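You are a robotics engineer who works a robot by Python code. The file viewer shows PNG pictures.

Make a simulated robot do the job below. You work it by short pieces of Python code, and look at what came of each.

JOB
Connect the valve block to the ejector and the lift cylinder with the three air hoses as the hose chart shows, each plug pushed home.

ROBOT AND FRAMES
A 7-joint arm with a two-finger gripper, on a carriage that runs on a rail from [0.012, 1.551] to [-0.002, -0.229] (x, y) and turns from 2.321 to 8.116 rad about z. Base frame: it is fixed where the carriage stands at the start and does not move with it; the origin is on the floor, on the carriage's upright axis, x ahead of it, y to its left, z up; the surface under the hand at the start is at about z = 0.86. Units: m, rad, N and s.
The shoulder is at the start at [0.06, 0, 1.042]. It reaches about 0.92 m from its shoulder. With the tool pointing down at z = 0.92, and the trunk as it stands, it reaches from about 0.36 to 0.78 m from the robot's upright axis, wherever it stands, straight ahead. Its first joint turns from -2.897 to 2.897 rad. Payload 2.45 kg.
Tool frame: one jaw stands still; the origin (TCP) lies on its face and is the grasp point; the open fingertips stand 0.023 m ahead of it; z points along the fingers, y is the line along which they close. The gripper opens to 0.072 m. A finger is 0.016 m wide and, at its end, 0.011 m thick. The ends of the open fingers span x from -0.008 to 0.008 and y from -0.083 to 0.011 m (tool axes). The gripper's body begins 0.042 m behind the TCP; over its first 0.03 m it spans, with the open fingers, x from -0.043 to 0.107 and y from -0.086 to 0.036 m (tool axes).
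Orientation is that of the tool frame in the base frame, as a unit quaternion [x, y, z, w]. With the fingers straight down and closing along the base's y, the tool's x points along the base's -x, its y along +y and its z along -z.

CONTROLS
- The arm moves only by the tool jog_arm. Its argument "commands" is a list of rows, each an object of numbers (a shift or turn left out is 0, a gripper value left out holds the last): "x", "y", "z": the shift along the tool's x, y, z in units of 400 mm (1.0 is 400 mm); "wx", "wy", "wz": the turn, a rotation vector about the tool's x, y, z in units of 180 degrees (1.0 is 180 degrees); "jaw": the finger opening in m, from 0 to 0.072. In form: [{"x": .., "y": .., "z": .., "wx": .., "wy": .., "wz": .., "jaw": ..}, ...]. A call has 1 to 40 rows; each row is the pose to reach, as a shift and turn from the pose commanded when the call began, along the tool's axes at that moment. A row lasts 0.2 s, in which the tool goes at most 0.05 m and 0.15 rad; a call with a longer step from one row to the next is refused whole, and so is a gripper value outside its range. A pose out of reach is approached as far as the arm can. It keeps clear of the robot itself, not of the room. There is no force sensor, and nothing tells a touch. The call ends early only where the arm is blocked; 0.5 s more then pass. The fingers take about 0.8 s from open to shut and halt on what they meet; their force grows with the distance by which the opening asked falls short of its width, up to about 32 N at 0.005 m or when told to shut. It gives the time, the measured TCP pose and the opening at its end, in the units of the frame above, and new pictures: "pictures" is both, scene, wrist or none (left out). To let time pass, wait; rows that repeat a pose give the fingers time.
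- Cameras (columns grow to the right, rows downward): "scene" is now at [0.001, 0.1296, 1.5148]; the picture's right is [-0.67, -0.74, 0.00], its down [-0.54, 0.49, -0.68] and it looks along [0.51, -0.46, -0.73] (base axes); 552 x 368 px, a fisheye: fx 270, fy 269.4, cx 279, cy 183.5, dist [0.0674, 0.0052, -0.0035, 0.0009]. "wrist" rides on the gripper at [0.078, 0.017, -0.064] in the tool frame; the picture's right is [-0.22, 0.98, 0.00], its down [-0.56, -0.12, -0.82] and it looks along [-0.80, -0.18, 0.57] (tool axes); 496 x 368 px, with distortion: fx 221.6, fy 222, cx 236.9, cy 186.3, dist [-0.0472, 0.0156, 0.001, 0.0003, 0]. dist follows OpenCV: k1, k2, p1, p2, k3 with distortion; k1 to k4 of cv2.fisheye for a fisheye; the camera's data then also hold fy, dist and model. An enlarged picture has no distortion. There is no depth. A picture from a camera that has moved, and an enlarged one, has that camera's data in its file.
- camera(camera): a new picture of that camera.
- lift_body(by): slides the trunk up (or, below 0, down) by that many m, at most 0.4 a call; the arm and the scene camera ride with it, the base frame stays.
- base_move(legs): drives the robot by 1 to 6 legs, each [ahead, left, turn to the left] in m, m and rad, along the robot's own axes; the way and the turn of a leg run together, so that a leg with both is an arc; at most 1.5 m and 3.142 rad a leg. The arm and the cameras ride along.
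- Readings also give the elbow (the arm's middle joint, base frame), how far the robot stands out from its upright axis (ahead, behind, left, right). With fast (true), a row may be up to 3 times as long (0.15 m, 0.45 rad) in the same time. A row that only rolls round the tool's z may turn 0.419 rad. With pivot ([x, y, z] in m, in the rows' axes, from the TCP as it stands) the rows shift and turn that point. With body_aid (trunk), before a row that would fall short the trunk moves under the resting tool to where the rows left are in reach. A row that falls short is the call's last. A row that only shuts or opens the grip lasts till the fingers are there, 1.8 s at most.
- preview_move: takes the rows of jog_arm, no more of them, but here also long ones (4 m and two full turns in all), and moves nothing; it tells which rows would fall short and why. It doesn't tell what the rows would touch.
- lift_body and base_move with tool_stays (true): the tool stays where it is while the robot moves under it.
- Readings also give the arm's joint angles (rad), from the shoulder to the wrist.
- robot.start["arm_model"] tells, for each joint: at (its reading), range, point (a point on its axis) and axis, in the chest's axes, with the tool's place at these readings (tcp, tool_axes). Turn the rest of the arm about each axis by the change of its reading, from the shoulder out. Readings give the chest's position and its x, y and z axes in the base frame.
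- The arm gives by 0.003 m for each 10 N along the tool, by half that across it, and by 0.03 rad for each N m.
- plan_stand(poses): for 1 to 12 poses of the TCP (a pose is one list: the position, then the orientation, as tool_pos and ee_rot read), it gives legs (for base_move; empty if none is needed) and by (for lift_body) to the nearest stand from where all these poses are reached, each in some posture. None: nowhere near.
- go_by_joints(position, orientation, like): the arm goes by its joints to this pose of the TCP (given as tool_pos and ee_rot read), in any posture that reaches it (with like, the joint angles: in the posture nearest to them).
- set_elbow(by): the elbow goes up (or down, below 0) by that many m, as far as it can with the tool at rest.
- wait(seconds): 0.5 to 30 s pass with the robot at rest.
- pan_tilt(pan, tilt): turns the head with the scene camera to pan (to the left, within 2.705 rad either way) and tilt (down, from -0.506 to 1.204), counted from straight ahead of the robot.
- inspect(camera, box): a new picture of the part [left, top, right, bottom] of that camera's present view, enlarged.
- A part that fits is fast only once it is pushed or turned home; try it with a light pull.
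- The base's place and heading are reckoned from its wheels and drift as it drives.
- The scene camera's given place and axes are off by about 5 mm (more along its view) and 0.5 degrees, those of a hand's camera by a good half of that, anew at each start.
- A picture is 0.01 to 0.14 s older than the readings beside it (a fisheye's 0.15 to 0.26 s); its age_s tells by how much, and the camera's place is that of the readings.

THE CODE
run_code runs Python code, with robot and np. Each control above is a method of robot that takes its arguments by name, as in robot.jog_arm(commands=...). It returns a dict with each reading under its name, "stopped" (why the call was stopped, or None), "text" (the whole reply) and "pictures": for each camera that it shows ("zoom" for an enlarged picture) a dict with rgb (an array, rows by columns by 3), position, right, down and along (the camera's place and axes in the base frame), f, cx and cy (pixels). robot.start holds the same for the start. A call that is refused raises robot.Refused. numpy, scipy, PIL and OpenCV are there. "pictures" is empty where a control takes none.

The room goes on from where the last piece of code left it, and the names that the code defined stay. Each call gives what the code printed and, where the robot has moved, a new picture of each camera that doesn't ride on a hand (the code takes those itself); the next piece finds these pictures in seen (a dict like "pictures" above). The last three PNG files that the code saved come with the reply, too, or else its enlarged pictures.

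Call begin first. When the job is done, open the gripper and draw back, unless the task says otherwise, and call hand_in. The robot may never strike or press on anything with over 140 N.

Request:
begin()

```text
The code runs in /workdir/runs/start0.
time: 0.0
tool_pos: [0.4586, -0.1239, 1.2551]
ee_rot: [0.0, 1.0, 0.001, 0.002]
gripper_width: 0.0722
joint angles: [0.894, 0.161, 0.695, 1.569, -0.639, 1.742, -0.728]
elbow: [0.1353, -0.0571, 1.4382]
trunk travel left (down, up): [-0.525, 0.065]
robot x, y, heading: [-0.0062, 0.0022, -0.0]
stands out: [0.522, 0.228, 1.762, 0.44]
chest position: [-0.0, -0.0005, 1.0418]
chest axes: [[1.0, 0.0, 0.0], [0.0, 1.0, 0.0], [0.0, 0.0, 1.0]]
head pan, tilt: [-0.733, 0.819]
at 0 s; pictures: scene
```

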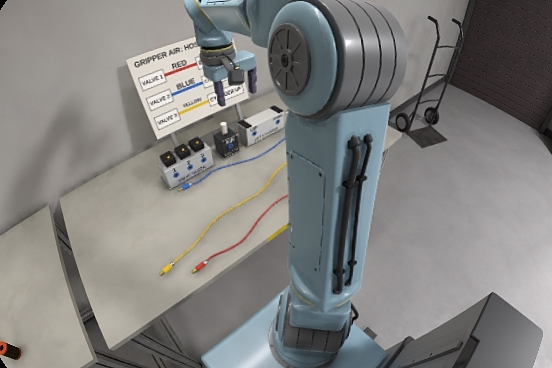

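```python
from PIL import Image
import json
print(robot.start.keys())
print(robot.start['text'])
print(robot.start['arm_model'])
r=robot.camera(camera='wrist')
print(r['text'])
p=r['pictures']['wrist']
print({k:v for k,v in p.items() if k!='rgb'})
Image.fromarray(p['rgb']).save('w.png')
r=robot.inspect(camera='scene',box=[110,30,300,200])
print(r['text'])
p=r['pictures']['zoom']
print({k:v for k,v in p.items() if k!='rgb'},p['rgb'].shape)
Image.fromarray(p['rgb']).save('z.png')
```

```text
dict_keys(['stopped', 'text', 'time', 'tool_pos', 'ee_rot', 'gripper_width', 'joint angles', 'elbow', 'trunk travel left (down, up)', 'robot x, y, heading', 'stands out', 'chest position', 'chest axes', 'head pan, tilt', 'pictures', 'arm_model'])
time: 0.0
tool_pos: [0.4586, -0.1239, 1.2551]
ee_rot: [0.0, 1.0, 0.001, 0.002]
gripper_width: 0.0722
joint angles: [0.894, 0.161, 0.695, 1.569, -0.639, 1.742, -0.728]
elbow: [0.1353, -0.0571, 1.4382]
trunk travel left (down, up): [-0.525, 0.065]
robot x, y, heading: [-0.0062, 0.0022, -0.0]
stands out: [0.522, 0.228, 1.762, 0.44]
chest position: [-0.0, -0.0005, 1.0418]
chest axes: [[1.0, 0.0, 0.0], [0.0, 1.0, 0.0], [0.0, 0.0, 1.0]]
head pan, tilt: [-0.733, 0.819]
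{'at': [0.89308, 0.16144, 0.69516, 1.56853, -0.63949, 1.74254, -0.7271], 'range': [[-2.86234, 2.86234], [-1.46608, 2.05949], [-2.56563, 2.56563], [0.03491, 2.56563], [-2.86234, 2.86234], [-2.86234, 2.86234], [-3.00197, 3.00197]], 'point': [[0.06, 0.0, -0.1684], [0.06, 0.0, 0.0], [0.0723, -0.0152, 0.1202], [0.1382, -0.058, 0.3959], [0.243, -0.0824, 0.4211], [0.4578, -0.1242, 0.3944], [0.4579, -0.1241, 0.3244]], 'axis': [[0.0, 0.0, -1.0], [0.7791, 0.6269, 0.0], [0.1008, -0.1252, 0.987], [0.202, 0.974, 0.1029], [0.9744, -0.1893, -0.1213], [0.5768, 0.6466, -0.4993], [0.0009, 0.0005, -1.0]], 'slides': [False, False, False, False, False, False, False], 'tcp': [0.458, -0.1241, 0.2128], 'tool_axes': [[-1.0, 0.001, -0.0009], [0.001, 1.0, 0.0005], [0.0009, 0.0005, -1.0]]}
taken
{'position': array([ 0.3803, -0.1075,  1.3188]), 'right': array([0.2183, 0.9759, 0.0019]), 'down': array([ 0.5578, -0.1263,  0.8203]), 'along': array([ 0.8008, -0.1781, -0.5719]), 'f': 221.6, 'cx': 236.9, 'cy': 186.3, 'fy': 222.0, 'dist': array([-0.0472,  0.0156,  0.001 ,  0.0003,  0.    ]), 'model': 'radial', 'age_s': 0.042}
2.37 times; it has an f, cx and cy of its own
{'position': array([1.0000e-03, 1.2960e-01, 1.5148e+00]), 'right': array([-0.6697, -0.7426,  0.    ]), 'down': array([-0.5423,  0.4891, -0.6831]), 'along': array([ 0.5073, -0.4575, -0.7303]), 'f': 640.8, 'cx': 497.2, 'cy': 480.2, 'age_s': 0.218} (552, 552, 3)
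at 0 s; pictures: w.png, z.png
```

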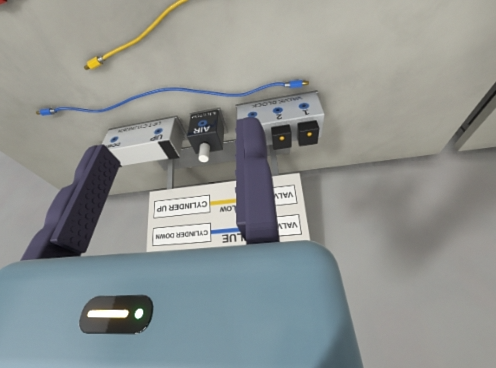

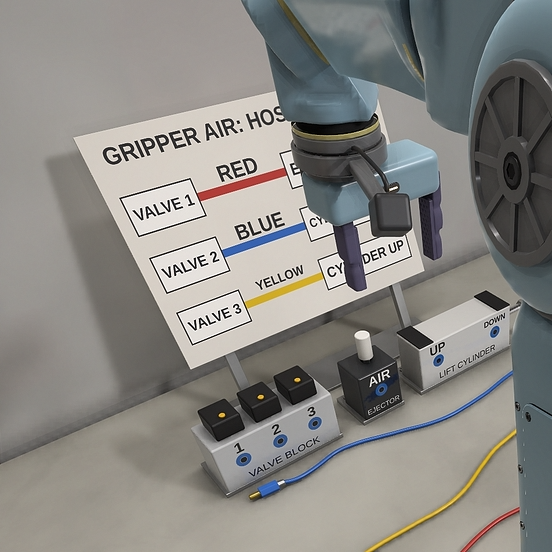

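```python
import cv2, time
from scipy.spatial.transform import Rotation as R
np.set_printoptions(precision=4,suppress=True,linewidth=150)
S={'last':robot.start}
def save(p,name,scale=1):
    im=Image.fromarray(p['rgb'] if isinstance(p,dict) else p)
    if scale!=1: im=im.resize((int(im.width*scale),int(im.height*scale)),Image.LANCZOS)
    im.save(name)
def ray(p,u,v):
    fx=p['f'];fy=p.get('fy',fx)
    K=np.array([[fx,0,p['cx']],[0,fy,p['cy']],[0,0,1.]])
    pt=np.array([[[u,v]]],float)
    if 'dist' in p and p.get('dist') is not None:
        if p.get('model')=='radial':
            x,y=cv2.undistortPoints(pt,K,np.array(p['dist'],float))[0,0]
        else:
            x,y=cv2.fisheye.undistortPoints(pt,K,np.array(p['dist'],float))[0,0]
    else:
        x=(u-p['cx'])/fx;y=(v-p['cy'])/fy
    d=x*np.array(p['right'])+y*np.array(p['down'])+np.array(p['along'])
    return np.array(p['position']),d/np.linalg.norm(d)
def proj(p,X):
    X=np.atleast_2d(X)-np.array(p['position'])
    c=np.stack([X@np.array(p['right']),X@np.array(p['down']),X@np.array(p['along'])],1)
    fx=p['f'];fy=p.get('fy',fx)
    K=np.array([[fx,0,p['cx']],[0,fy,p['cy']],[0,0,1.]])
    if 'dist' in p and p.get('dist') is not None:
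        if p.get('model')=='radial':
            o=cv2.projectPoints(c,np.zeros(3),np.zeros(3),K,np.array(p['dist'],float))[0][:,0]
        else:
            o=cv2.fisheye.projectPoints(c[None],np.zeros(3),np.zeros(3),K,np.array(p['dist'],float))[0][0]
    else:
        o=np.stack([c[:,0]/c[:,2]*fx+p['cx'],c[:,1]/c[:,2]*fy+p['cy']],1)
    return o
def onz(p,u,v,z):
    o,d=ray(p,u,v); return o+d*(z-o[2])/d[2]
def tri(obs):
    A=np.zeros((3,3));b=np.zeros(3);rs=[]
    for p,u,v in obs:
        o,d=ray(p,u,v);M=np.eye(3)-np.outer(d,d);A+=M;b+=M@o;rs.append((o,M))
    X=np.linalg.solve(A,b)
    return X,[round(float(np.linalg.norm(M@(X-o))),4) for o,M in rs]
def zoom(cam,box,name=None):
    p=robot.inspect(camera=cam,box=[int(round(b)) for b in box])['pictures']['zoom']
    if name: save(p,name)
    return p
def cam(c,name=None,scale=1):
    p=robot.camera(camera=c)['pictures'][c]
    if name: save(p,name,scale)
    return p
wz1=zoom('wrist',[200,60,340,170],'a.png')
wz2=zoom('wrist',[90,80,240,190],'b.png')
sz1=zoom('scene',[150,110,250,200],'c.png')
w0=cam('wrist');s0=cam('scene')
print(wz1['rgb'].shape,wz1['f'],sz1['f'])
```

```text
(369, 496, 3) 724.3 1339.1
at 0 s; pictures: a.png, b.png, c.png
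```

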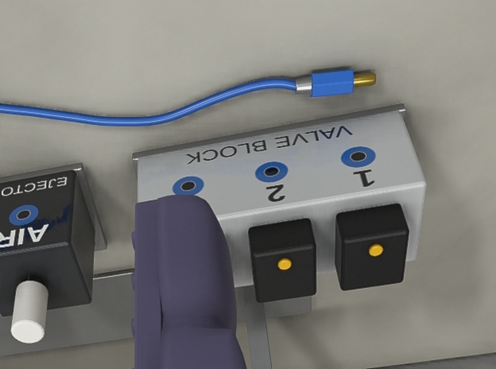

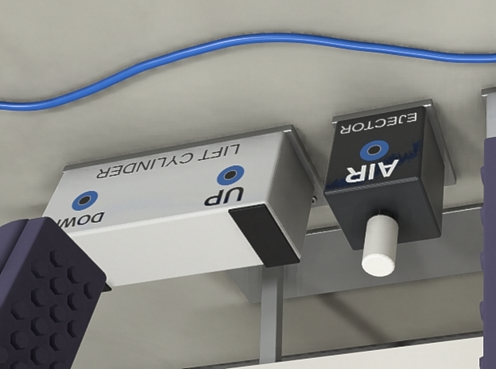

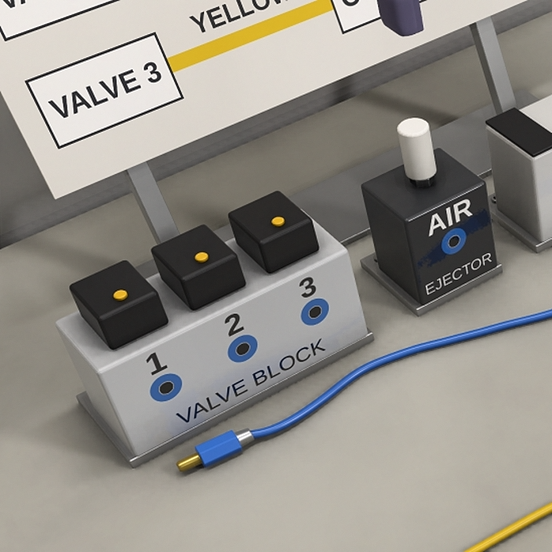

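```python
print('v1',tri([(wz1,358,156),(sz1,166,388)]))
print('v2',tri([(wz1,271,171),(sz1,243,348)]))
print('v3',tri([(wz1,188,186),(sz1,315,312)]))
print('ej',tri([(wz1,23,215),(wz2,374,150),(sz1,454,241)]))
print('tip',tri([(wz1,375,78),(sz1,178,467)]))
print('back',tri([(wz1,311,85),(sz1,240,441)]))
print('corner',tri([(wz1,404,105),(sz1,131,466)]))
sz0=robot.inspect(camera='scene',box=[110,30,300,200])['pictures']['zoom']
print('up',tri([(wz2,231,175),(sz0,438,360)]))
print('down',tri([(wz2,85,201),(sz0,494,331)]))
for uv in [(163,274),(193,272),(62,198),(110,350),(290,226)]:
    print(uv,onz(s0,*uv,0.865))
for uv in [(38,112),(86,68),(1,1)]:
    print(uv,onz(w0,*uv,0.865))
```

```text
v1 (array([ 0.7035, -0.0276,  0.8885]), [0.0034, 0.0034])
v2 (array([ 0.7054, -0.0856,  0.8859]), [0.0025, 0.0025])
v3 (array([ 0.7107, -0.1443,  0.8795]), [0.0019, 0.0019])
ej (array([ 0.7193, -0.2717,  0.8687]), [0.0007, 0.0005, 0.0012])
tip (array([ 0.6771, -0.0095,  0.8448]), [0.003, 0.003])
back (array([ 0.6737, -0.0523,  0.8423]), [0.0037, 0.0037])
corner (array([0.7053, 0.0125, 0.8393]), [0.0034, 0.0034])
up (array([ 0.7128, -0.3851,  0.8756]), [0.0041, 0.0041])
down (array([ 0.691 , -0.4909,  0.8991]), [0.0062, 0.0062])
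(163, 274) [0.4136 0.1744 0.865 ]
(193, 272) [0.3665 0.1049 0.865 ]
(62, 198) [0.9438 0.3793 0.865 ]
(110, 350) [0.3164 0.3931 0.865 ]
(290, 226) [ 0.3059 -0.1882  0.865 ]
(38, 112) [ 0.5943 -0.6574  0.865 ]
(86, 68) [ 0.5314 -0.4591  0.865 ]
(1, 1) [ 0.4073 -0.512   0.865 ]
at 0 s; pictures: 009_zoom.png
```

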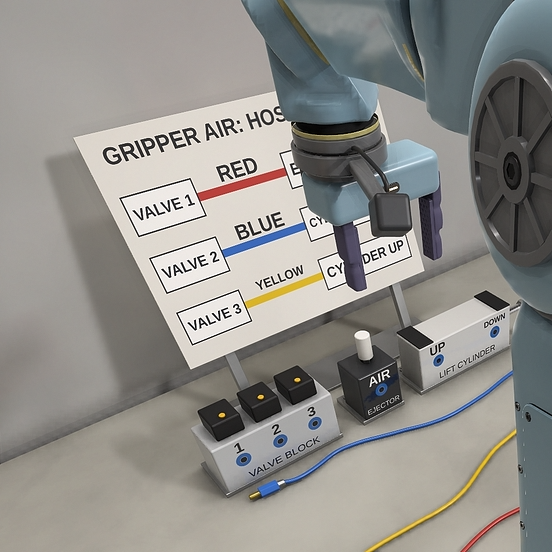

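```python
r=robot.pan_tilt(pan=0.0,tilt=0.8); save(r['pictures']['scene'],'a.png',1.6)
r=robot.pan_tilt(pan=-1.5,tilt=0.9); save(r['pictures']['scene'],'b.png',1.6)
r=robot.pan_tilt(pan=-0.5,tilt=0.8); print(r['text'])
```

```text
time: 5.2
tool_pos: [0.4586, -0.1239, 1.2551]
ee_rot: [0.0, 1.0, 0.001, 0.002]
gripper_width: 0.0722
joint angles: [0.894, 0.161, 0.695, 1.569, -0.639, 1.742, -0.728]
elbow: [0.1353, -0.0571, 1.4382]
trunk travel left (down, up): [-0.525, 0.065]
robot x, y, heading: [-0.0062, 0.0022, -0.0]
stands out: [0.522, 0.228, 1.762, 0.44]
chest position: [-0.0, -0.0005, 1.0418]
chest axes: [[1.0, 0.0, 0.0], [0.0, 1.0, 0.0], [0.0, 0.0, 1.0]]
head pan, tilt: [-0.499, 0.801]
at 5 s; pictures: scene, a.png, b.png
```

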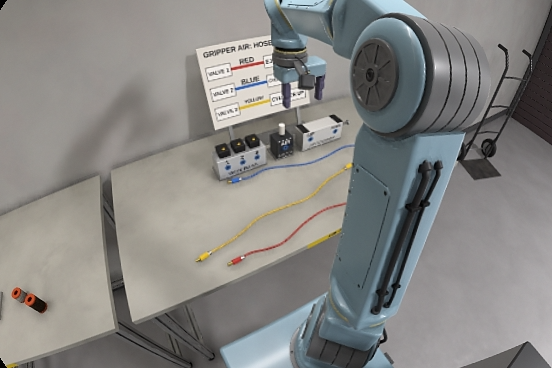

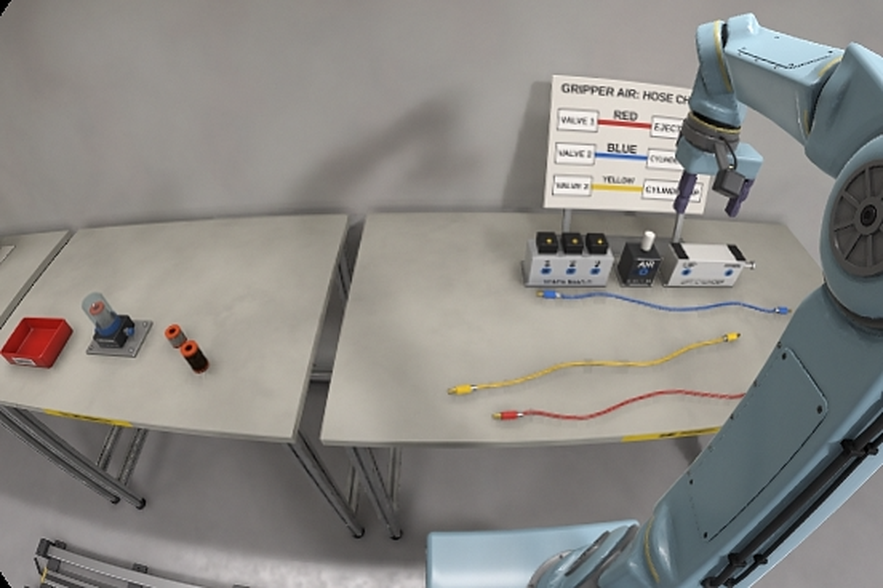

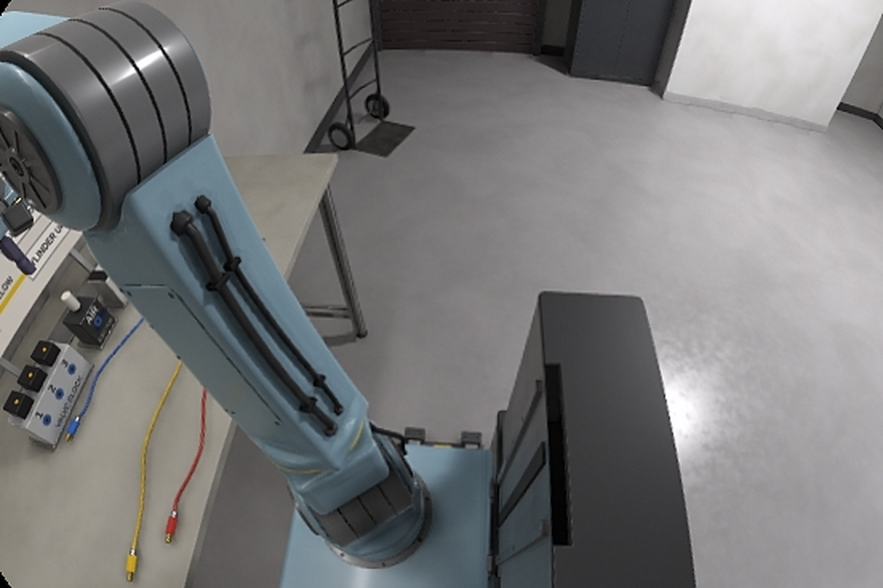

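```python
r=robot.pan_tilt(pan=-0.15,tilt=0.8)
r=robot.base_move(legs=[[0,-0.21,0]]); print(r['text']); S['last']=r
def upd(r):
    if 'tool_pos' in r: S['last']=r
    return r
def pose():
    r=S['last']; return np.array(r['tool_pos']),R.from_quat(r['ee_rot'])
def rows_to(P,Q,step=0.04,astep=0.12,jaw=None,frm=None):
    p,q=frm if frm is not None else pose()
    d=q.inv().apply(np.array(P)-p); w=(q.inv()*Q).as_rotvec()
    n=max(1,int(np.ceil(max(np.linalg.norm(d)/step,np.linalg.norm(w)/astep))))
    rows=[]
    for i in range(1,n+1):
        t=i/n
        row=dict(x=d[0]*t/0.4,y=d[1]*t/0.4,z=d[2]*t/0.4,wx=w[0]*t/np.pi,wy=w[1]*t/np.pi,wz=w[2]*t/np.pi)
        row={k:float(v) for k,v in row.items()}
        if jaw is not None: row['jaw']=float(jaw)
        rows.append(row)
    return rows
def brief(r):
    return f"t={r['time']:.1f} pos={np.array(r['tool_pos'])} rot={np.array(r['ee_rot'])} w={r['gripper_width']} j={r['joint angles']} stop={r['stopped']}"
def go(P,Q=None,step=0.04,astep=0.12,jaw=None,quiet=False):
    if Q is None: Q=pose()[1]
    while True:
        rows=rows_to(P,Q,step,astep,jaw)
        more=len(rows)>40
        r=upd(robot.jog_arm(commands=rows[:40]))
        if r['stopped'] or not more: break
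    p,q=pose()
    if not quiet or r['stopped']: print(brief(r),'err',np.array(P)-p,'aerr',round(float((q.inv()*Q).magnitude()),4))
    if r['stopped']: print(r['text'])
    return r
def prev(P,Q):
    r=robot.preview_move(commands=rows_to(P,Q)[:40]); print(r['text'])
DOWN=R.from_quat([0,1,0,0])
def ori(yaw=0,tilt=0,flip=False):
    # yaw: heading of the 'ahead' direction; tilt: fingers lean ahead (deg)
    Q=R.from_euler('z',yaw,degrees=True)*R.from_euler('y',-tilt,degrees=True)*DOWN
    if flip: Q=Q*R.from_euler('z',180,degrees=True)
    return Q
print(ori(0,30).as_matrix())
```

```text
time: 8.3
tool_pos: [0.4565, -0.334, 1.2547]
ee_rot: [0.001, 1.0, 0.001, 0.002]
gripper_width: 0.0722
joint angles: [0.894, 0.162, 0.695, 1.569, -0.639, 1.742, -0.728]
elbow: [0.135, -0.2677, 1.4354]
trunk travel left (down, up): [-0.525, 0.065]
robot x, y, heading: [-0.0008, -0.2074, -0.001]
stands out: [0.522, 0.228, 1.971, 0.23]
chest position: [-0.0008, -0.2094, 1.0419]
chest axes: [[1.0, -0.0017, 0.0], [0.0017, 1.0, 0.0002], [0.0, -0.0002, 1.0]]
head pan, tilt: [-0.152, 0.801]
[[-0.866  0.     0.5  ]
 [ 0.     1.     0.   ]
 [-0.5    0.    -0.866]]
at 8 s; pictures: scene
```

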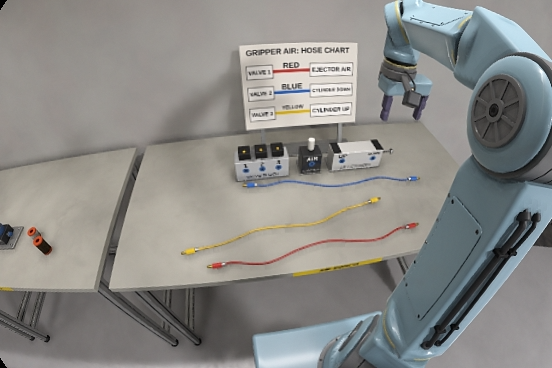

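```python
s1=cam('scene')
zoom('scene',[230,35,370,135],'a.png')
sz2=zoom('scene',[170,120,430,290]); save(sz2,'b.png',1.8)
r=go([0.50,-0.25,1.02],ori(0,0))
w1=cam('wrist','c.png',2)
```

```text
t=10.1 pos=[ 0.4953 -0.251   1.02  ] rot=[0.001 1.    0.001 0.002] w=0.0722 j=[0.593, 0.447, 0.649, 1.986, -0.618, 0.96, 0.005] stop=None err [0.0047 0.001  0.    ] aerr 0.0049
at 10 s; pictures: scene, a.png, b.png, c.png
```

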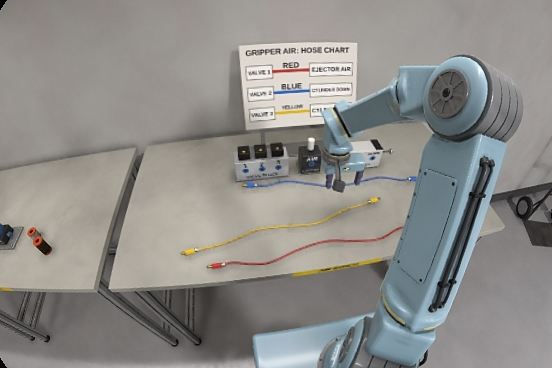

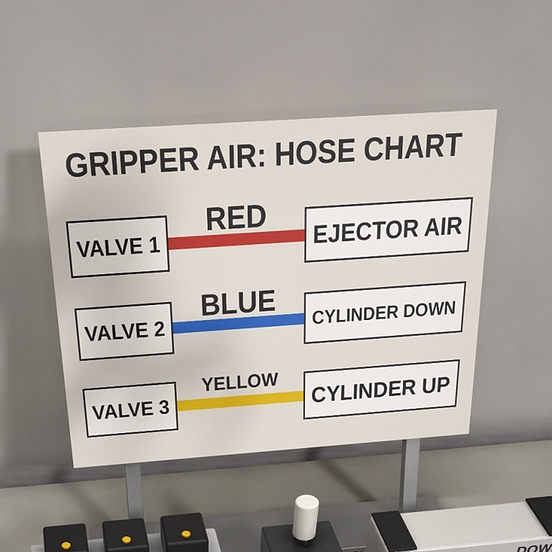

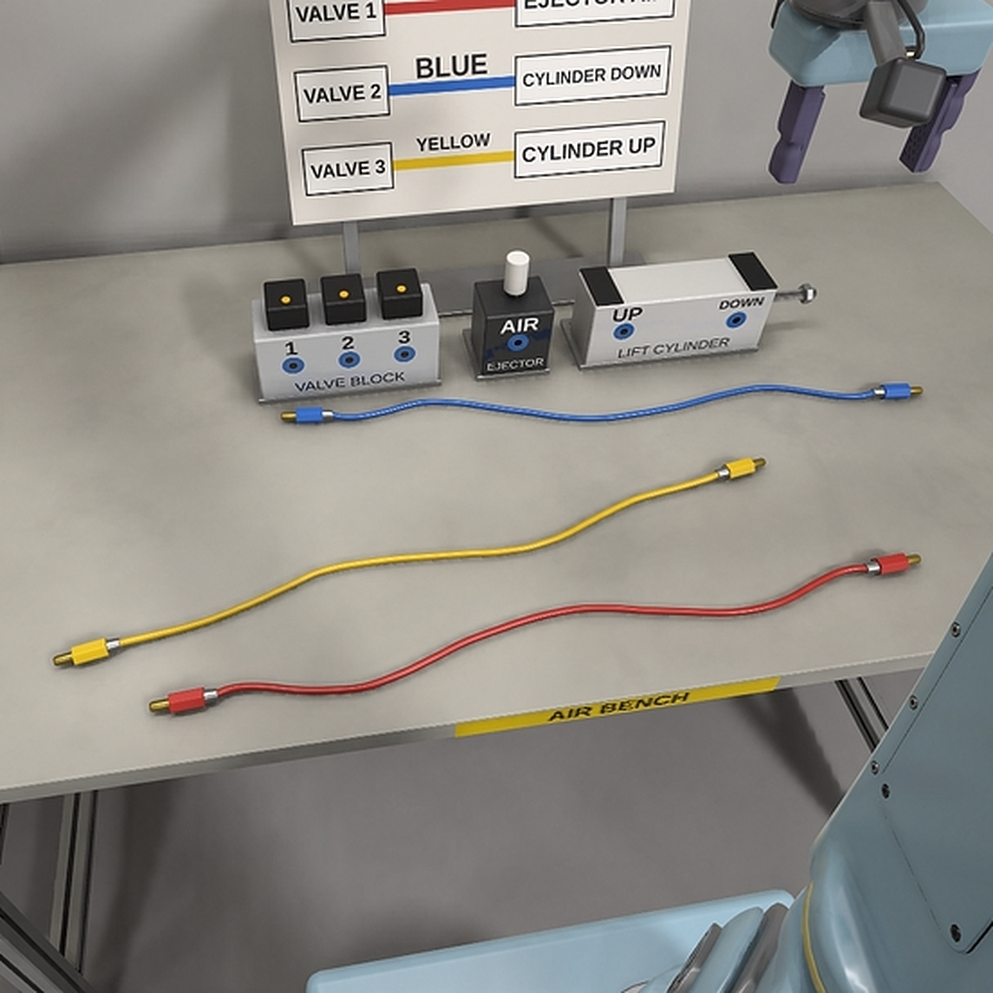

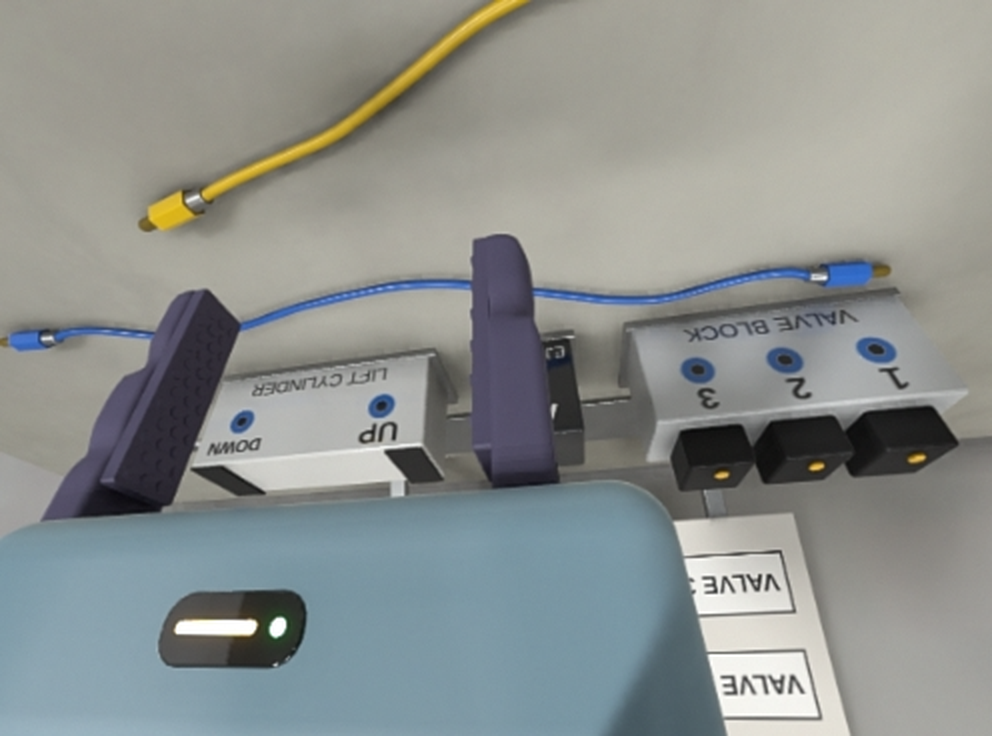

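```python
def jaw(w,n=1):
    r=upd(robot.jog_arm(commands=[{'jaw':float(w)}]*n)); print(brief(r)); return r
V=[]
def view(tag=None):
    p=cam('wrist'); p['tp'],p['tq']=pose(); p['tag']=tag; V.append(p); return p
view()
jaw(0.02)
p=view(); save(p,'a.png',2)
r=go([0.55,-0.16,0.97],ori(0,0)); r=go([0.55,-0.16,0.97],ori(0,0))
p=view(); save(p,'b.png',2)
r=go([0.55,-0.36,0.97],ori(0,0)); 
p=view(); save(p,'c.png',2)
```

```text
t=10.8 pos=[ 0.4962 -0.2507  1.0197] rot=[0.001 1.    0.001 0.002] w=0.0198 j=[0.592, 0.449, 0.648, 1.984, -0.618, 0.96, 0.005] stop=None
t=12.0 pos=[ 0.5529 -0.1602  0.9713] rot=[ 0.001  1.    -0.001 -0.003] w=0.0198 j=[0.307, 0.637, 0.581, 1.827, -0.717, 0.958, 0.253] stop=None err [-0.0029  0.0002 -0.0013] aerr 0.0066
t=12.5 pos=[ 0.5486 -0.1606  0.9697] rot=[ 0.     1.    -0.001 -0.003] w=0.0198 j=[0.307, 0.632, 0.581, 1.845, -0.716, 0.944, 0.264] stop=None err [0.0014 0.0006 0.0003] aerr 0.0063
t=14.0 pos=[ 0.5501 -0.3616  0.9662] rot=[ 0.     1.    -0.001  0.001] w=0.0198 j=[0.679, 0.668, 0.559, 1.772, -0.716, 0.97, -0.164] stop=None err [-0.0001  0.0016  0.0038] aerr 0.0028
at 14 s; pictures: scene, a.png, b.png, c.png
```

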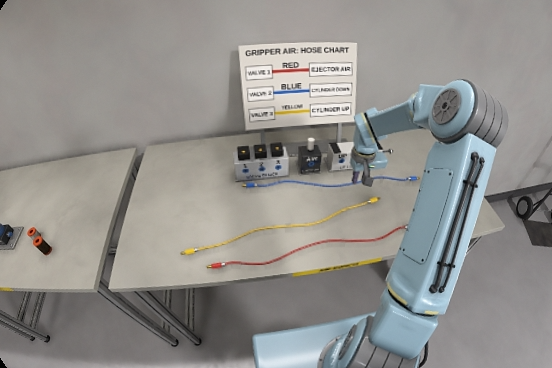

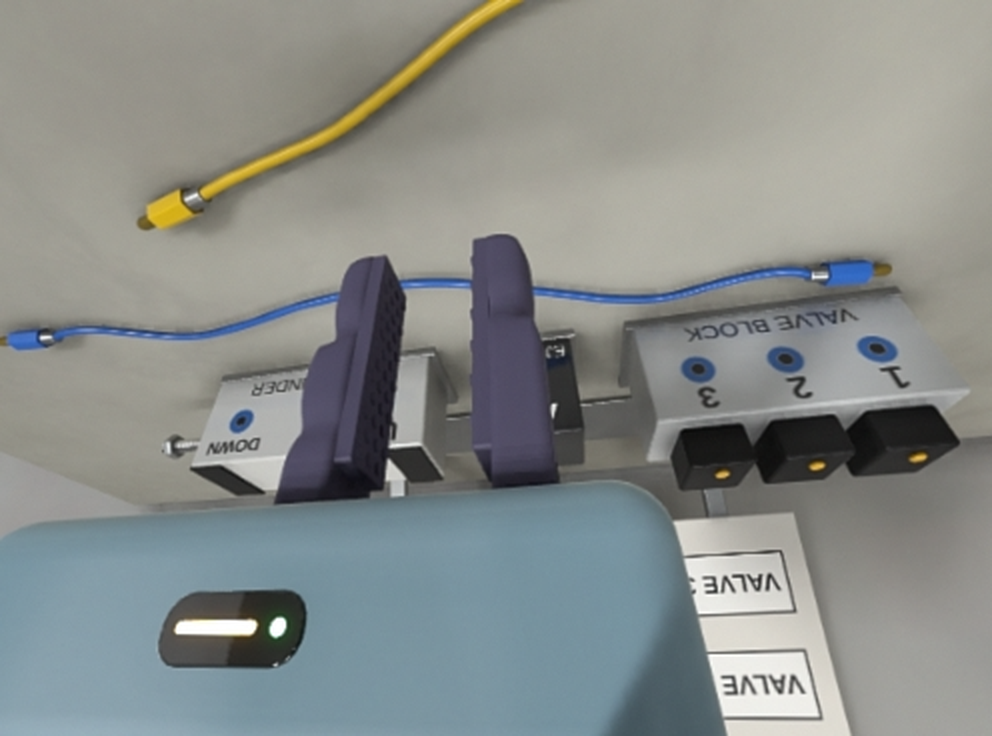

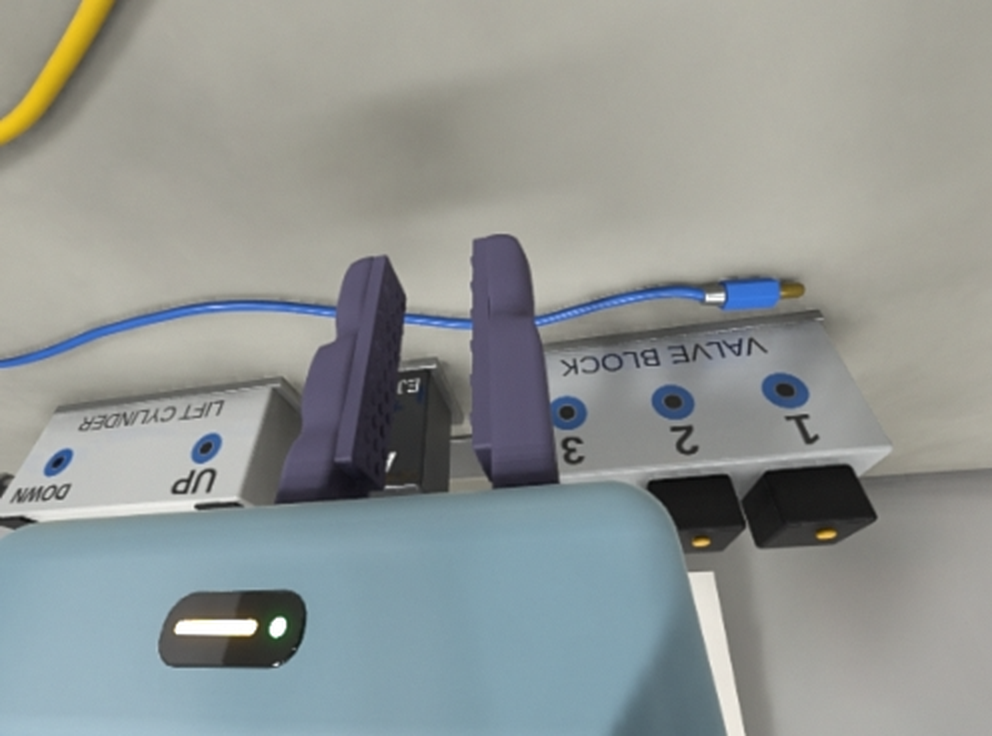

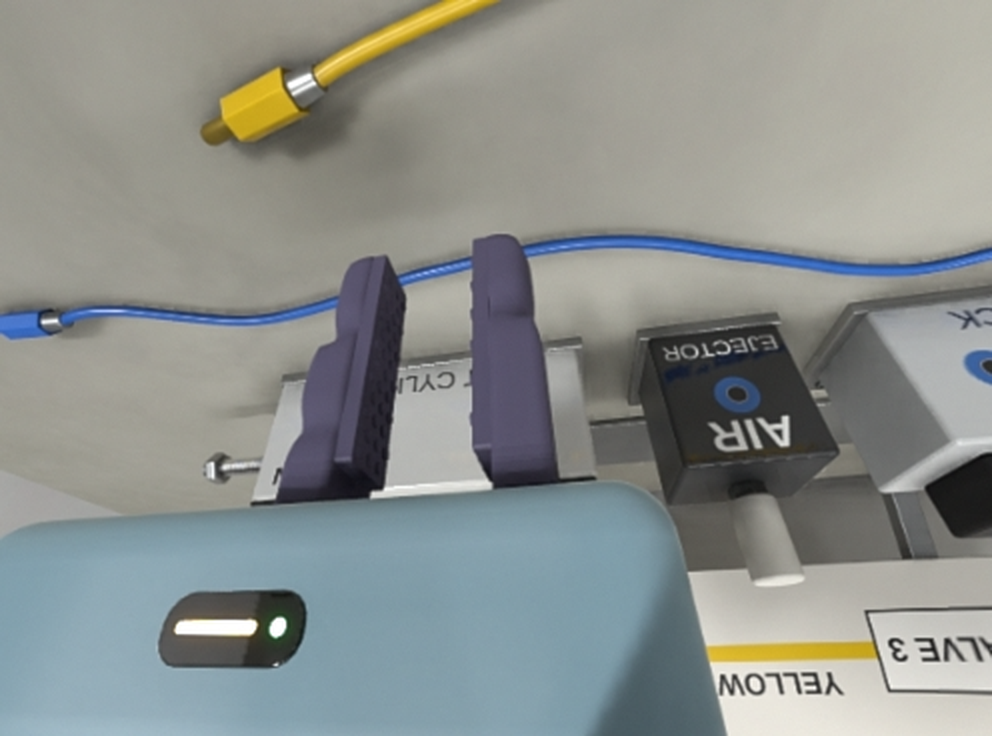

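```python
h=lambda u,v:((u+.5)/2-.5,(v+.5)/2-.5)
PT={}
PT['v1']=tri([(V[1],*h(877,348)),(V[2],*h(785,389))]+[(sz2,293/1.8,365/1.8)]);
PT['v2']=tri([(V[1],*h(785,359)),(V[2],*h(673,401))]+[(sz2,348/1.8,360/1.8)]);
PT['v3']=tri([(V[1],*h(698,369)),(V[2],*h(567,412)),(V[3],*h(990,366))]);
PT['ej']=tri([(V[3],*h(737,394)),(sz2,517/1.8,342/1.8)]);
PT['up']=tri([(V[0],*h(382,405)),(V[2],*h(206,448)),(sz2,624/1.8,331/1.8)]);
PT['dn']=tri([(V[0],*h(242,421)),(V[2],*h(58,462)),(sz2,736/1.8,319/1.8)]);
for k in PT: print(k,PT[k])
print('ytip',tri([(V[1],*h(140,224)),(V[3],*h(208,135)),(sz2,765/1.8,461/1.8)]))
print('btip',tri([(V[1],*h(890,269)),(V[2],*h(803,289)),(sz2,281/1.8,416/1.8)]))
for i in range(3):
    r=upd(robot.wait(seconds=0.5));print(brief(r))
print(r['text'])
```

```text
v1 (array([ 0.6815, -0.0306,  0.913 ]), [0.0035, 0.0026, 0.0055])
v2 (array([ 0.6817, -0.0844,  0.9125]), [0.004, 0.0028, 0.0061])
v3 (array([ 0.6884, -0.1389,  0.9115]), [0.0007, 0.0004, 0.0003])
ej (array([ 0.6817, -0.2528,  0.9109]), [0.0045, 0.0045])
up (array([ 0.6731, -0.3586,  0.9179]), [0.004, 0.0021, 0.0039])
dn (array([ 0.6713, -0.4747,  0.9186]), [0.0037, 0.002, 0.0028])
ytip (array([ 0.5286, -0.458 ,  0.8664]), [0.0023, 0.002, 0.0028])
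btip (array([ 0.6596, -0.0122,  0.868 ]), [0.0034, 0.0029, 0.0059])
t=14.5 pos=[ 0.5505 -0.3619  0.9666] rot=[ 0.     1.    -0.001  0.001] w=0.0198 j=[0.679, 0.668, 0.557, 1.772, -0.717, 0.97, -0.162] stop=None
t=15.0 pos=[ 0.5505 -0.3617  0.9666] rot=[ 0.     1.    -0.001  0.001] w=0.0198 j=[0.679, 0.668, 0.557, 1.772, -0.717, 0.97, -0.162] stop=None
t=15.5 pos=[ 0.5505 -0.3617  0.9666] rot=[ 0.     1.    -0.001  0.001] w=0.0198 j=[0.679, 0.668, 0.557, 1.772, -0.717, 0.97, -0.162] stop=None
time: 15.5
tool_pos: [0.5505, -0.3617, 0.9666]
ee_rot: [0.0, 1.0, -0.001, 0.001]
gripper_width: 0.0198
joint angles: [0.679, 0.668, 0.557, 1.772, -0.717, 0.97, -0.162]
elbow: [0.2842, -0.3683, 1.3398]
trunk travel left (down, up): [-0.525, 0.065]
robot x, y, heading: [-0.0023, -0.2098, -0.003]
stands out: [0.607, 0.228, 1.972, 0.23]
chest position: [-0.0023, -0.21, 1.0428]
chest axes: [[1.0, -0.0016, 0.0], [0.0016, 1.0, 0.0], [0.0, 0.0, 1.0]]
head pan, tilt: [-0.152, 0.801]
at 15 s; pictures: scene
```

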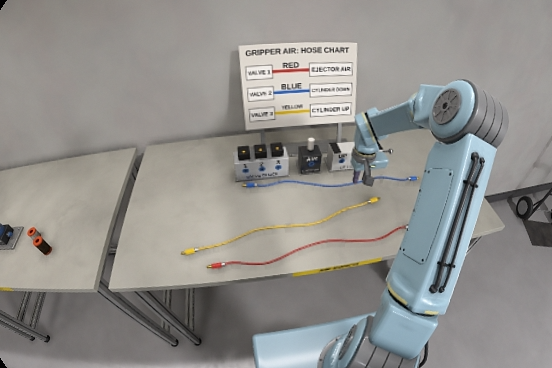

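```python
PORT={'v1':np.array([0.688,-0.031,0.912]),'v2':np.array([0.688,-0.085,0.912]),'v3':np.array([0.688,-0.139,0.912]),'ej':np.array([0.688,-0.253,0.912]),'up':np.array([0.68,-0.359,0.914]),'dn':np.array([0.68,-0.475,0.914])}
def ringfit(z,dbg=None):
    rgb=z['rgb'].astype(float); 
    b=cv2.GaussianBlur(rgb,(0,0),1.0)
    m=((b[...,2]-b[...,0])/(b[...,2]+b[...,0]+20)>0.25)&(b[...,2]>70)
    cs,hi=cv2.findContours(m.astype(np.uint8),cv2.RETR_CCOMP,cv2.CHAIN_APPROX_NONE)
    best=None
    for i,c in enumerate(cs):
        if hi[0][i][3]>=0 or hi[0][i][2]<0 or len(c)<40: continue
        e=cv2.fitEllipse(c)
        A=cv2.contourArea(c); Ae=np.pi*e[1][0]*e[1][1]/4
        t=np.radians(e[2]);d=c[:,0]-np.array(e[0])
        a=(d[:,0]*np.cos(t)+d[:,1]*np.sin(t))/(e[1][0]/2);bb=(-d[:,0]*np.sin(t)+d[:,1]*np.cos(t))/(e[1][1]/2)
        res=np.sqrt(np.mean((np.hypot(a,bb)-1)**2))
        if res>0.03: continue
        dist=np.hypot(e[0][0]-m.shape[1]/2,e[0][1]-m.shape[0]/2)
        if best is None or dist<best[0]: best=(dist,e,res,c[:,0].astype(float))
    return best
OBS=[]
def scan_ports(keys=None,show=None):
    p=view(); ims=[]
    for k in (keys or PORT):
        X=PORT[k]
        dd=(X-p['position'])@p['along']
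        if dd<0.03: continue
        u,v=proj(p,X)[0]
        if not(10<u<486 and 10<v<358): continue
        hw=max(41,0.025*222/dd)
        cu=np.clip(u,hw,496-hw);cv_=np.clip(v,hw*.75,368-hw*.75)
        z=zoom('wrist',[cu-hw,cv_-hw*.74,cu+hw,cv_+hw*.74])
        # search near the prediction
        uz,vz=proj(z,X)[0]
        b=ringfit(z)
        im=z['rgb'].copy()
        if b is not None:
            e=b[1]
            o,d=ray(z,*e[0]); off=np.linalg.norm(np.cross(X-o,d))
            if off<0.02:
                OBS.append(dict(k=k,vi=len(V)-1,z=z,uv=np.array(e[0]),e=e,c=b[3]))
                cv2.ellipse(im,e,(255,0,0),1)
                print(k,round(off,4),end='; ')
        ims.append(cv2.resize(im,(248,184)))
    print()
    return p,ims
def mosaic(ims,name,nc=4):
    if not ims: return
    H,W=ims[0].shape[:2]
    ims=[cv2.resize(i,(W,H)) for i in ims]
    while len(ims)%nc: ims.append(np.zeros_like(ims[0]))
    save(np.vstack([np.hstack(ims[i:i+nc]) for i in range(0,len(ims),nc)]),name)
jaw(0.072)
allims=[]
t0=time.time()
for P,Q in [([0.58,-0.42,0.97],ori(0,15)),([0.58,-0.30,0.96],ori(0,20)),([0.58,-0.18,0.96],ori(0,20)),([0.58,-0.05,0.96],ori(0,20))]:
    go(P,Q); upd(robot.wait(seconds=0.5)); p,ims=scan_ports(); allims+=ims
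print(time.time()-t0)
mosaic(allims,'a.png',5); save(p,'b.png',2)
```

```text
t=16.2 pos=[ 0.5505 -0.3617  0.9666] rot=[ 0.     1.    -0.001  0.001] w=0.0717 j=[0.679, 0.668, 0.557, 1.772, -0.717, 0.97, -0.162] stop=None
t=17.9 pos=[ 0.5808 -0.4174  0.9704] rot=[0.    0.991 0.002 0.131] w=0.0717 j=[0.827, 0.693, 0.613, 1.756, -0.689, 0.688, -0.159] stop=None err [-0.0008 -0.0026 -0.0004] aerr 0.0041
ej 0.0013; up 0.0052; dn 0.0071; 
t=19.5 pos=[ 0.5801 -0.2999  0.9623] rot=[-0.001  0.984  0.     0.176] w=0.0717 j=[0.534, 0.59, 0.464, 1.957, -0.693, 0.398, 0.243] stop=None err [-0.0001 -0.0001 -0.0023] aerr 0.0053
v3 0.0008; ej 0.0013; up 0.0041; 
t=21.2 pos=[ 0.5782 -0.1792  0.96  ] rot=[0.    0.984 0.    0.176] w=0.0717 j=[0.185, 0.555, 0.335, 1.988, -0.754, 0.384, 0.565] stop=None err [ 0.0018 -0.0008  0.    ] aerr 0.0049
v1 0.0013; v2 0.0007; v3 0.0011; ej 0.0036; dn 0.0045; 
t=22.9 pos=[ 0.5793 -0.0511  0.9598] rot=[ 0.002  0.985 -0.001  0.171] w=0.0717 j=[-0.155, 0.593, 0.246, 1.883, -0.763, 0.494, 0.764] stop=None err [0.0007 0.0011 0.0002] aerr 0.0069
v1 0.0031; v2 0.0014; v3 0.0014; 
34.11230945587158
at 23 s; pictures: scene, a.png, b.png
```

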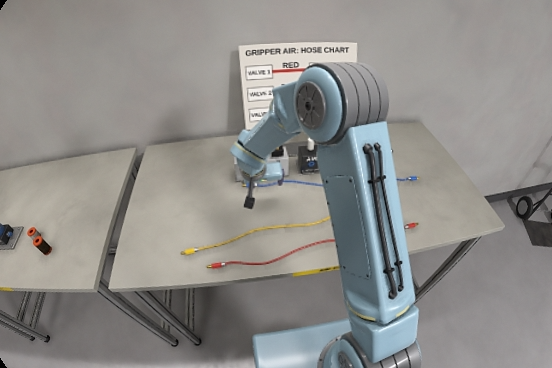

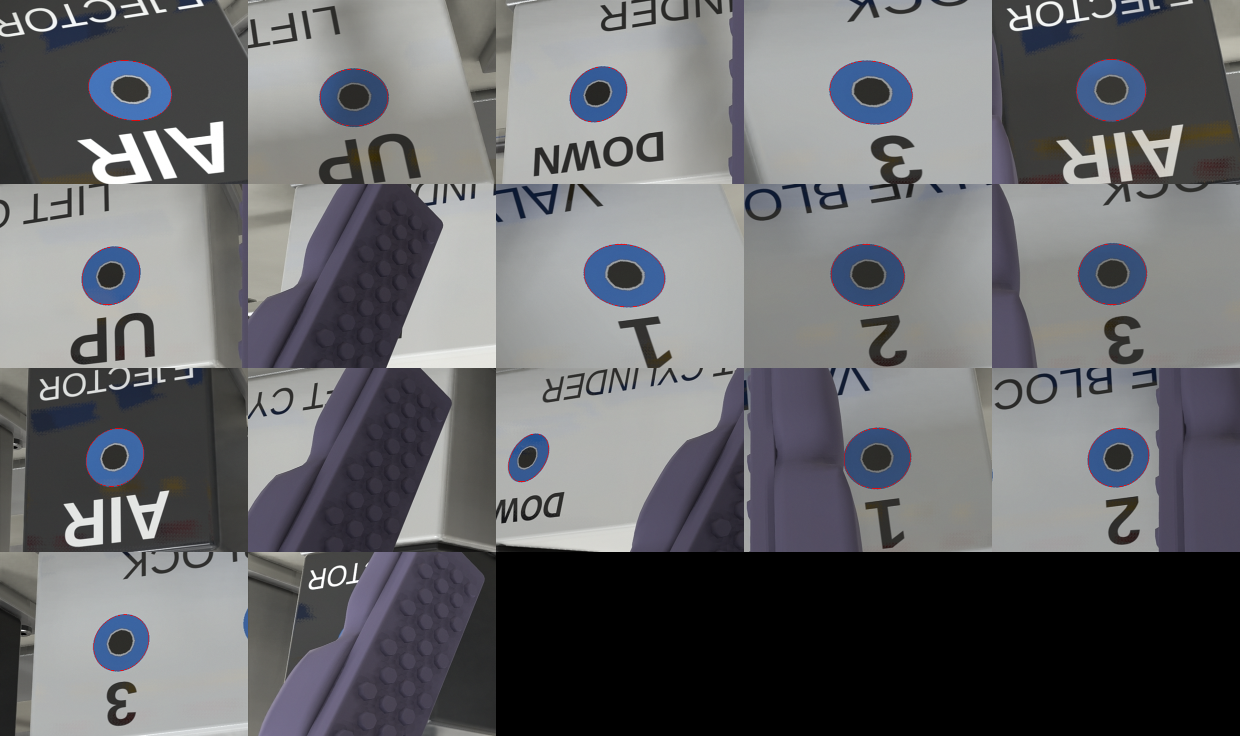

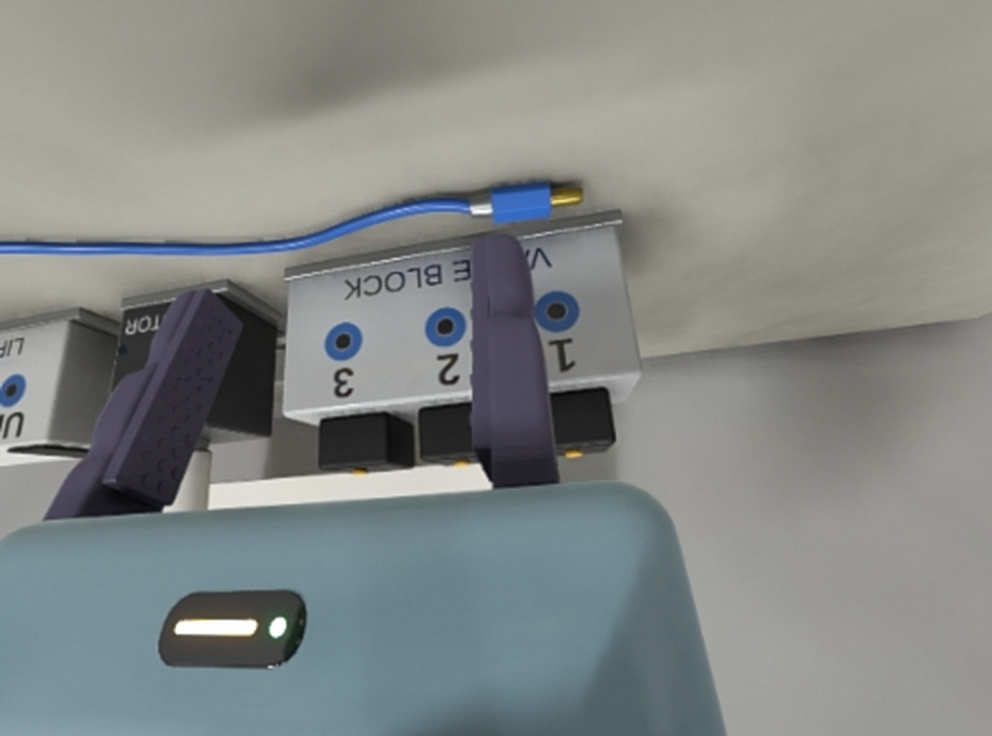

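```python
allims=[]
for P,Q in [([0.60,-0.02,1.00],ori(-35,0)),([0.60,-0.13,1.02],ori(0,-15)),([0.60,-0.22,1.00],ori(40,0)),([0.61,-0.30,0.94],ori(0,10)),([0.60,-0.33,1.0],ori(-35,0)),([0.60,-0.43,1.02],ori(0,-12)),([0.59,-0.52,0.99],ori(35,0)),([0.60,-0.53,0.94],ori(0,15)),([0.61,-0.415,0.93],ori(0,15))]:
    go(P,Q); upd(robot.wait(seconds=0.5)); p,ims=scan_ports(); allims+=ims
mosaic(allims,'a.png',6); save(p,'b.png',2)
```

```text
t=24.9 pos=[ 0.6025 -0.0189  1.0009] rot=[0.3   0.954 0.001 0.001] w=0.0717 j=[-0.15, 0.702, 0.304, 1.485, -0.548, 1.157, 0.806] stop=None err [-0.0025 -0.0011 -0.0009] aerr 0.0032
v1 0.0047; v3 0.001; 
t=27.1 pos=[ 0.5975 -0.1308  1.0188] rot=[ 0.     0.991  0.001 -0.133] w=0.0717 j=[0.108, 0.749, 0.422, 1.386, -0.689, 1.581, -0.138] stop=None err [0.0025 0.0008 0.0012] aerr 0.0054
v1 0.0046; v2 0.0029; ej 0.0028; 
t=29.5 pos=[ 0.6021 -0.22    1.0003] rot=[-0.345  0.939 -0.001  0.003] w=0.0717 j=[0.398, 0.682, 0.588, 1.628, -0.744, 1.124, -0.672] stop=None err [-0.0021  0.     -0.0003] aerr 0.0088
v1 0.0013; v2 0.0009; 
t=31.9 pos=[ 0.6103 -0.2997  0.94  ] rot=[0.002 0.996 0.001 0.085] w=0.0717 j=[0.445, 0.714, 0.405, 1.733, -0.597, 0.7, -0.003] stop=None err [-0.0003 -0.0003  0.    ] aerr 0.0062
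v3 0.001; ej 0.0016; up 0.0043; 
t=34.0 pos=[ 0.6003 -0.3298  1.0017] rot=[0.3   0.954 0.001 0.002] w=0.0717 j=[0.403, 0.651, 0.288, 1.578, -0.51, 1.1, 0.264] stop=None err [-0.0003 -0.0002 -0.0017] aerr 0.0047
ej 0.002; up 0.0032; dn 0.0037; 
t=36.0 pos=[ 0.5985 -0.4318  1.0197] rot=[ 0.001  0.994  0.002 -0.108] w=0.0717 j=[0.538, 0.798, 0.328, 1.246, -0.775, 1.611, -0.663] stop=None err [0.0015 0.0018 0.0003] aerr 0.0083
ej 0.0015; up 0.0064; dn 0.0078; 
t=38.2 pos=[ 0.5879 -0.5187  0.9918] rot=[-0.3    0.954 -0.004 -0.002] w=0.0717 j=[0.798, 0.836, 0.504, 1.311, -0.785, 1.292, -1.21] stop=None err [ 0.0021 -0.0013 -0.0018] aerr 0.0091
ej 0.0003; up 0.0088; 
t=40.3 pos=[ 0.6006 -0.5323  0.9389] rot=[-0.001  0.991  0.001  0.131] w=0.0717 j=[0.841, 0.855, 0.456, 1.468, -0.518, 0.775, -0.545] stop=None err [-0.0006  0.0023  0.0011] aerr 0.003

t=41.8 pos=[ 0.6117 -0.4122  0.9313] rot=[0.    0.991 0.001 0.132] w=0.0717 j=[0.646, 0.766, 0.405, 1.674, -0.517, 0.602, -0.241] stop=None err [-0.0017 -0.0028 -0.0013] aerr 0.0036
up 0.0062; dn 0.0073;
at 42 s; pictures: scene, a.png, b.png
```

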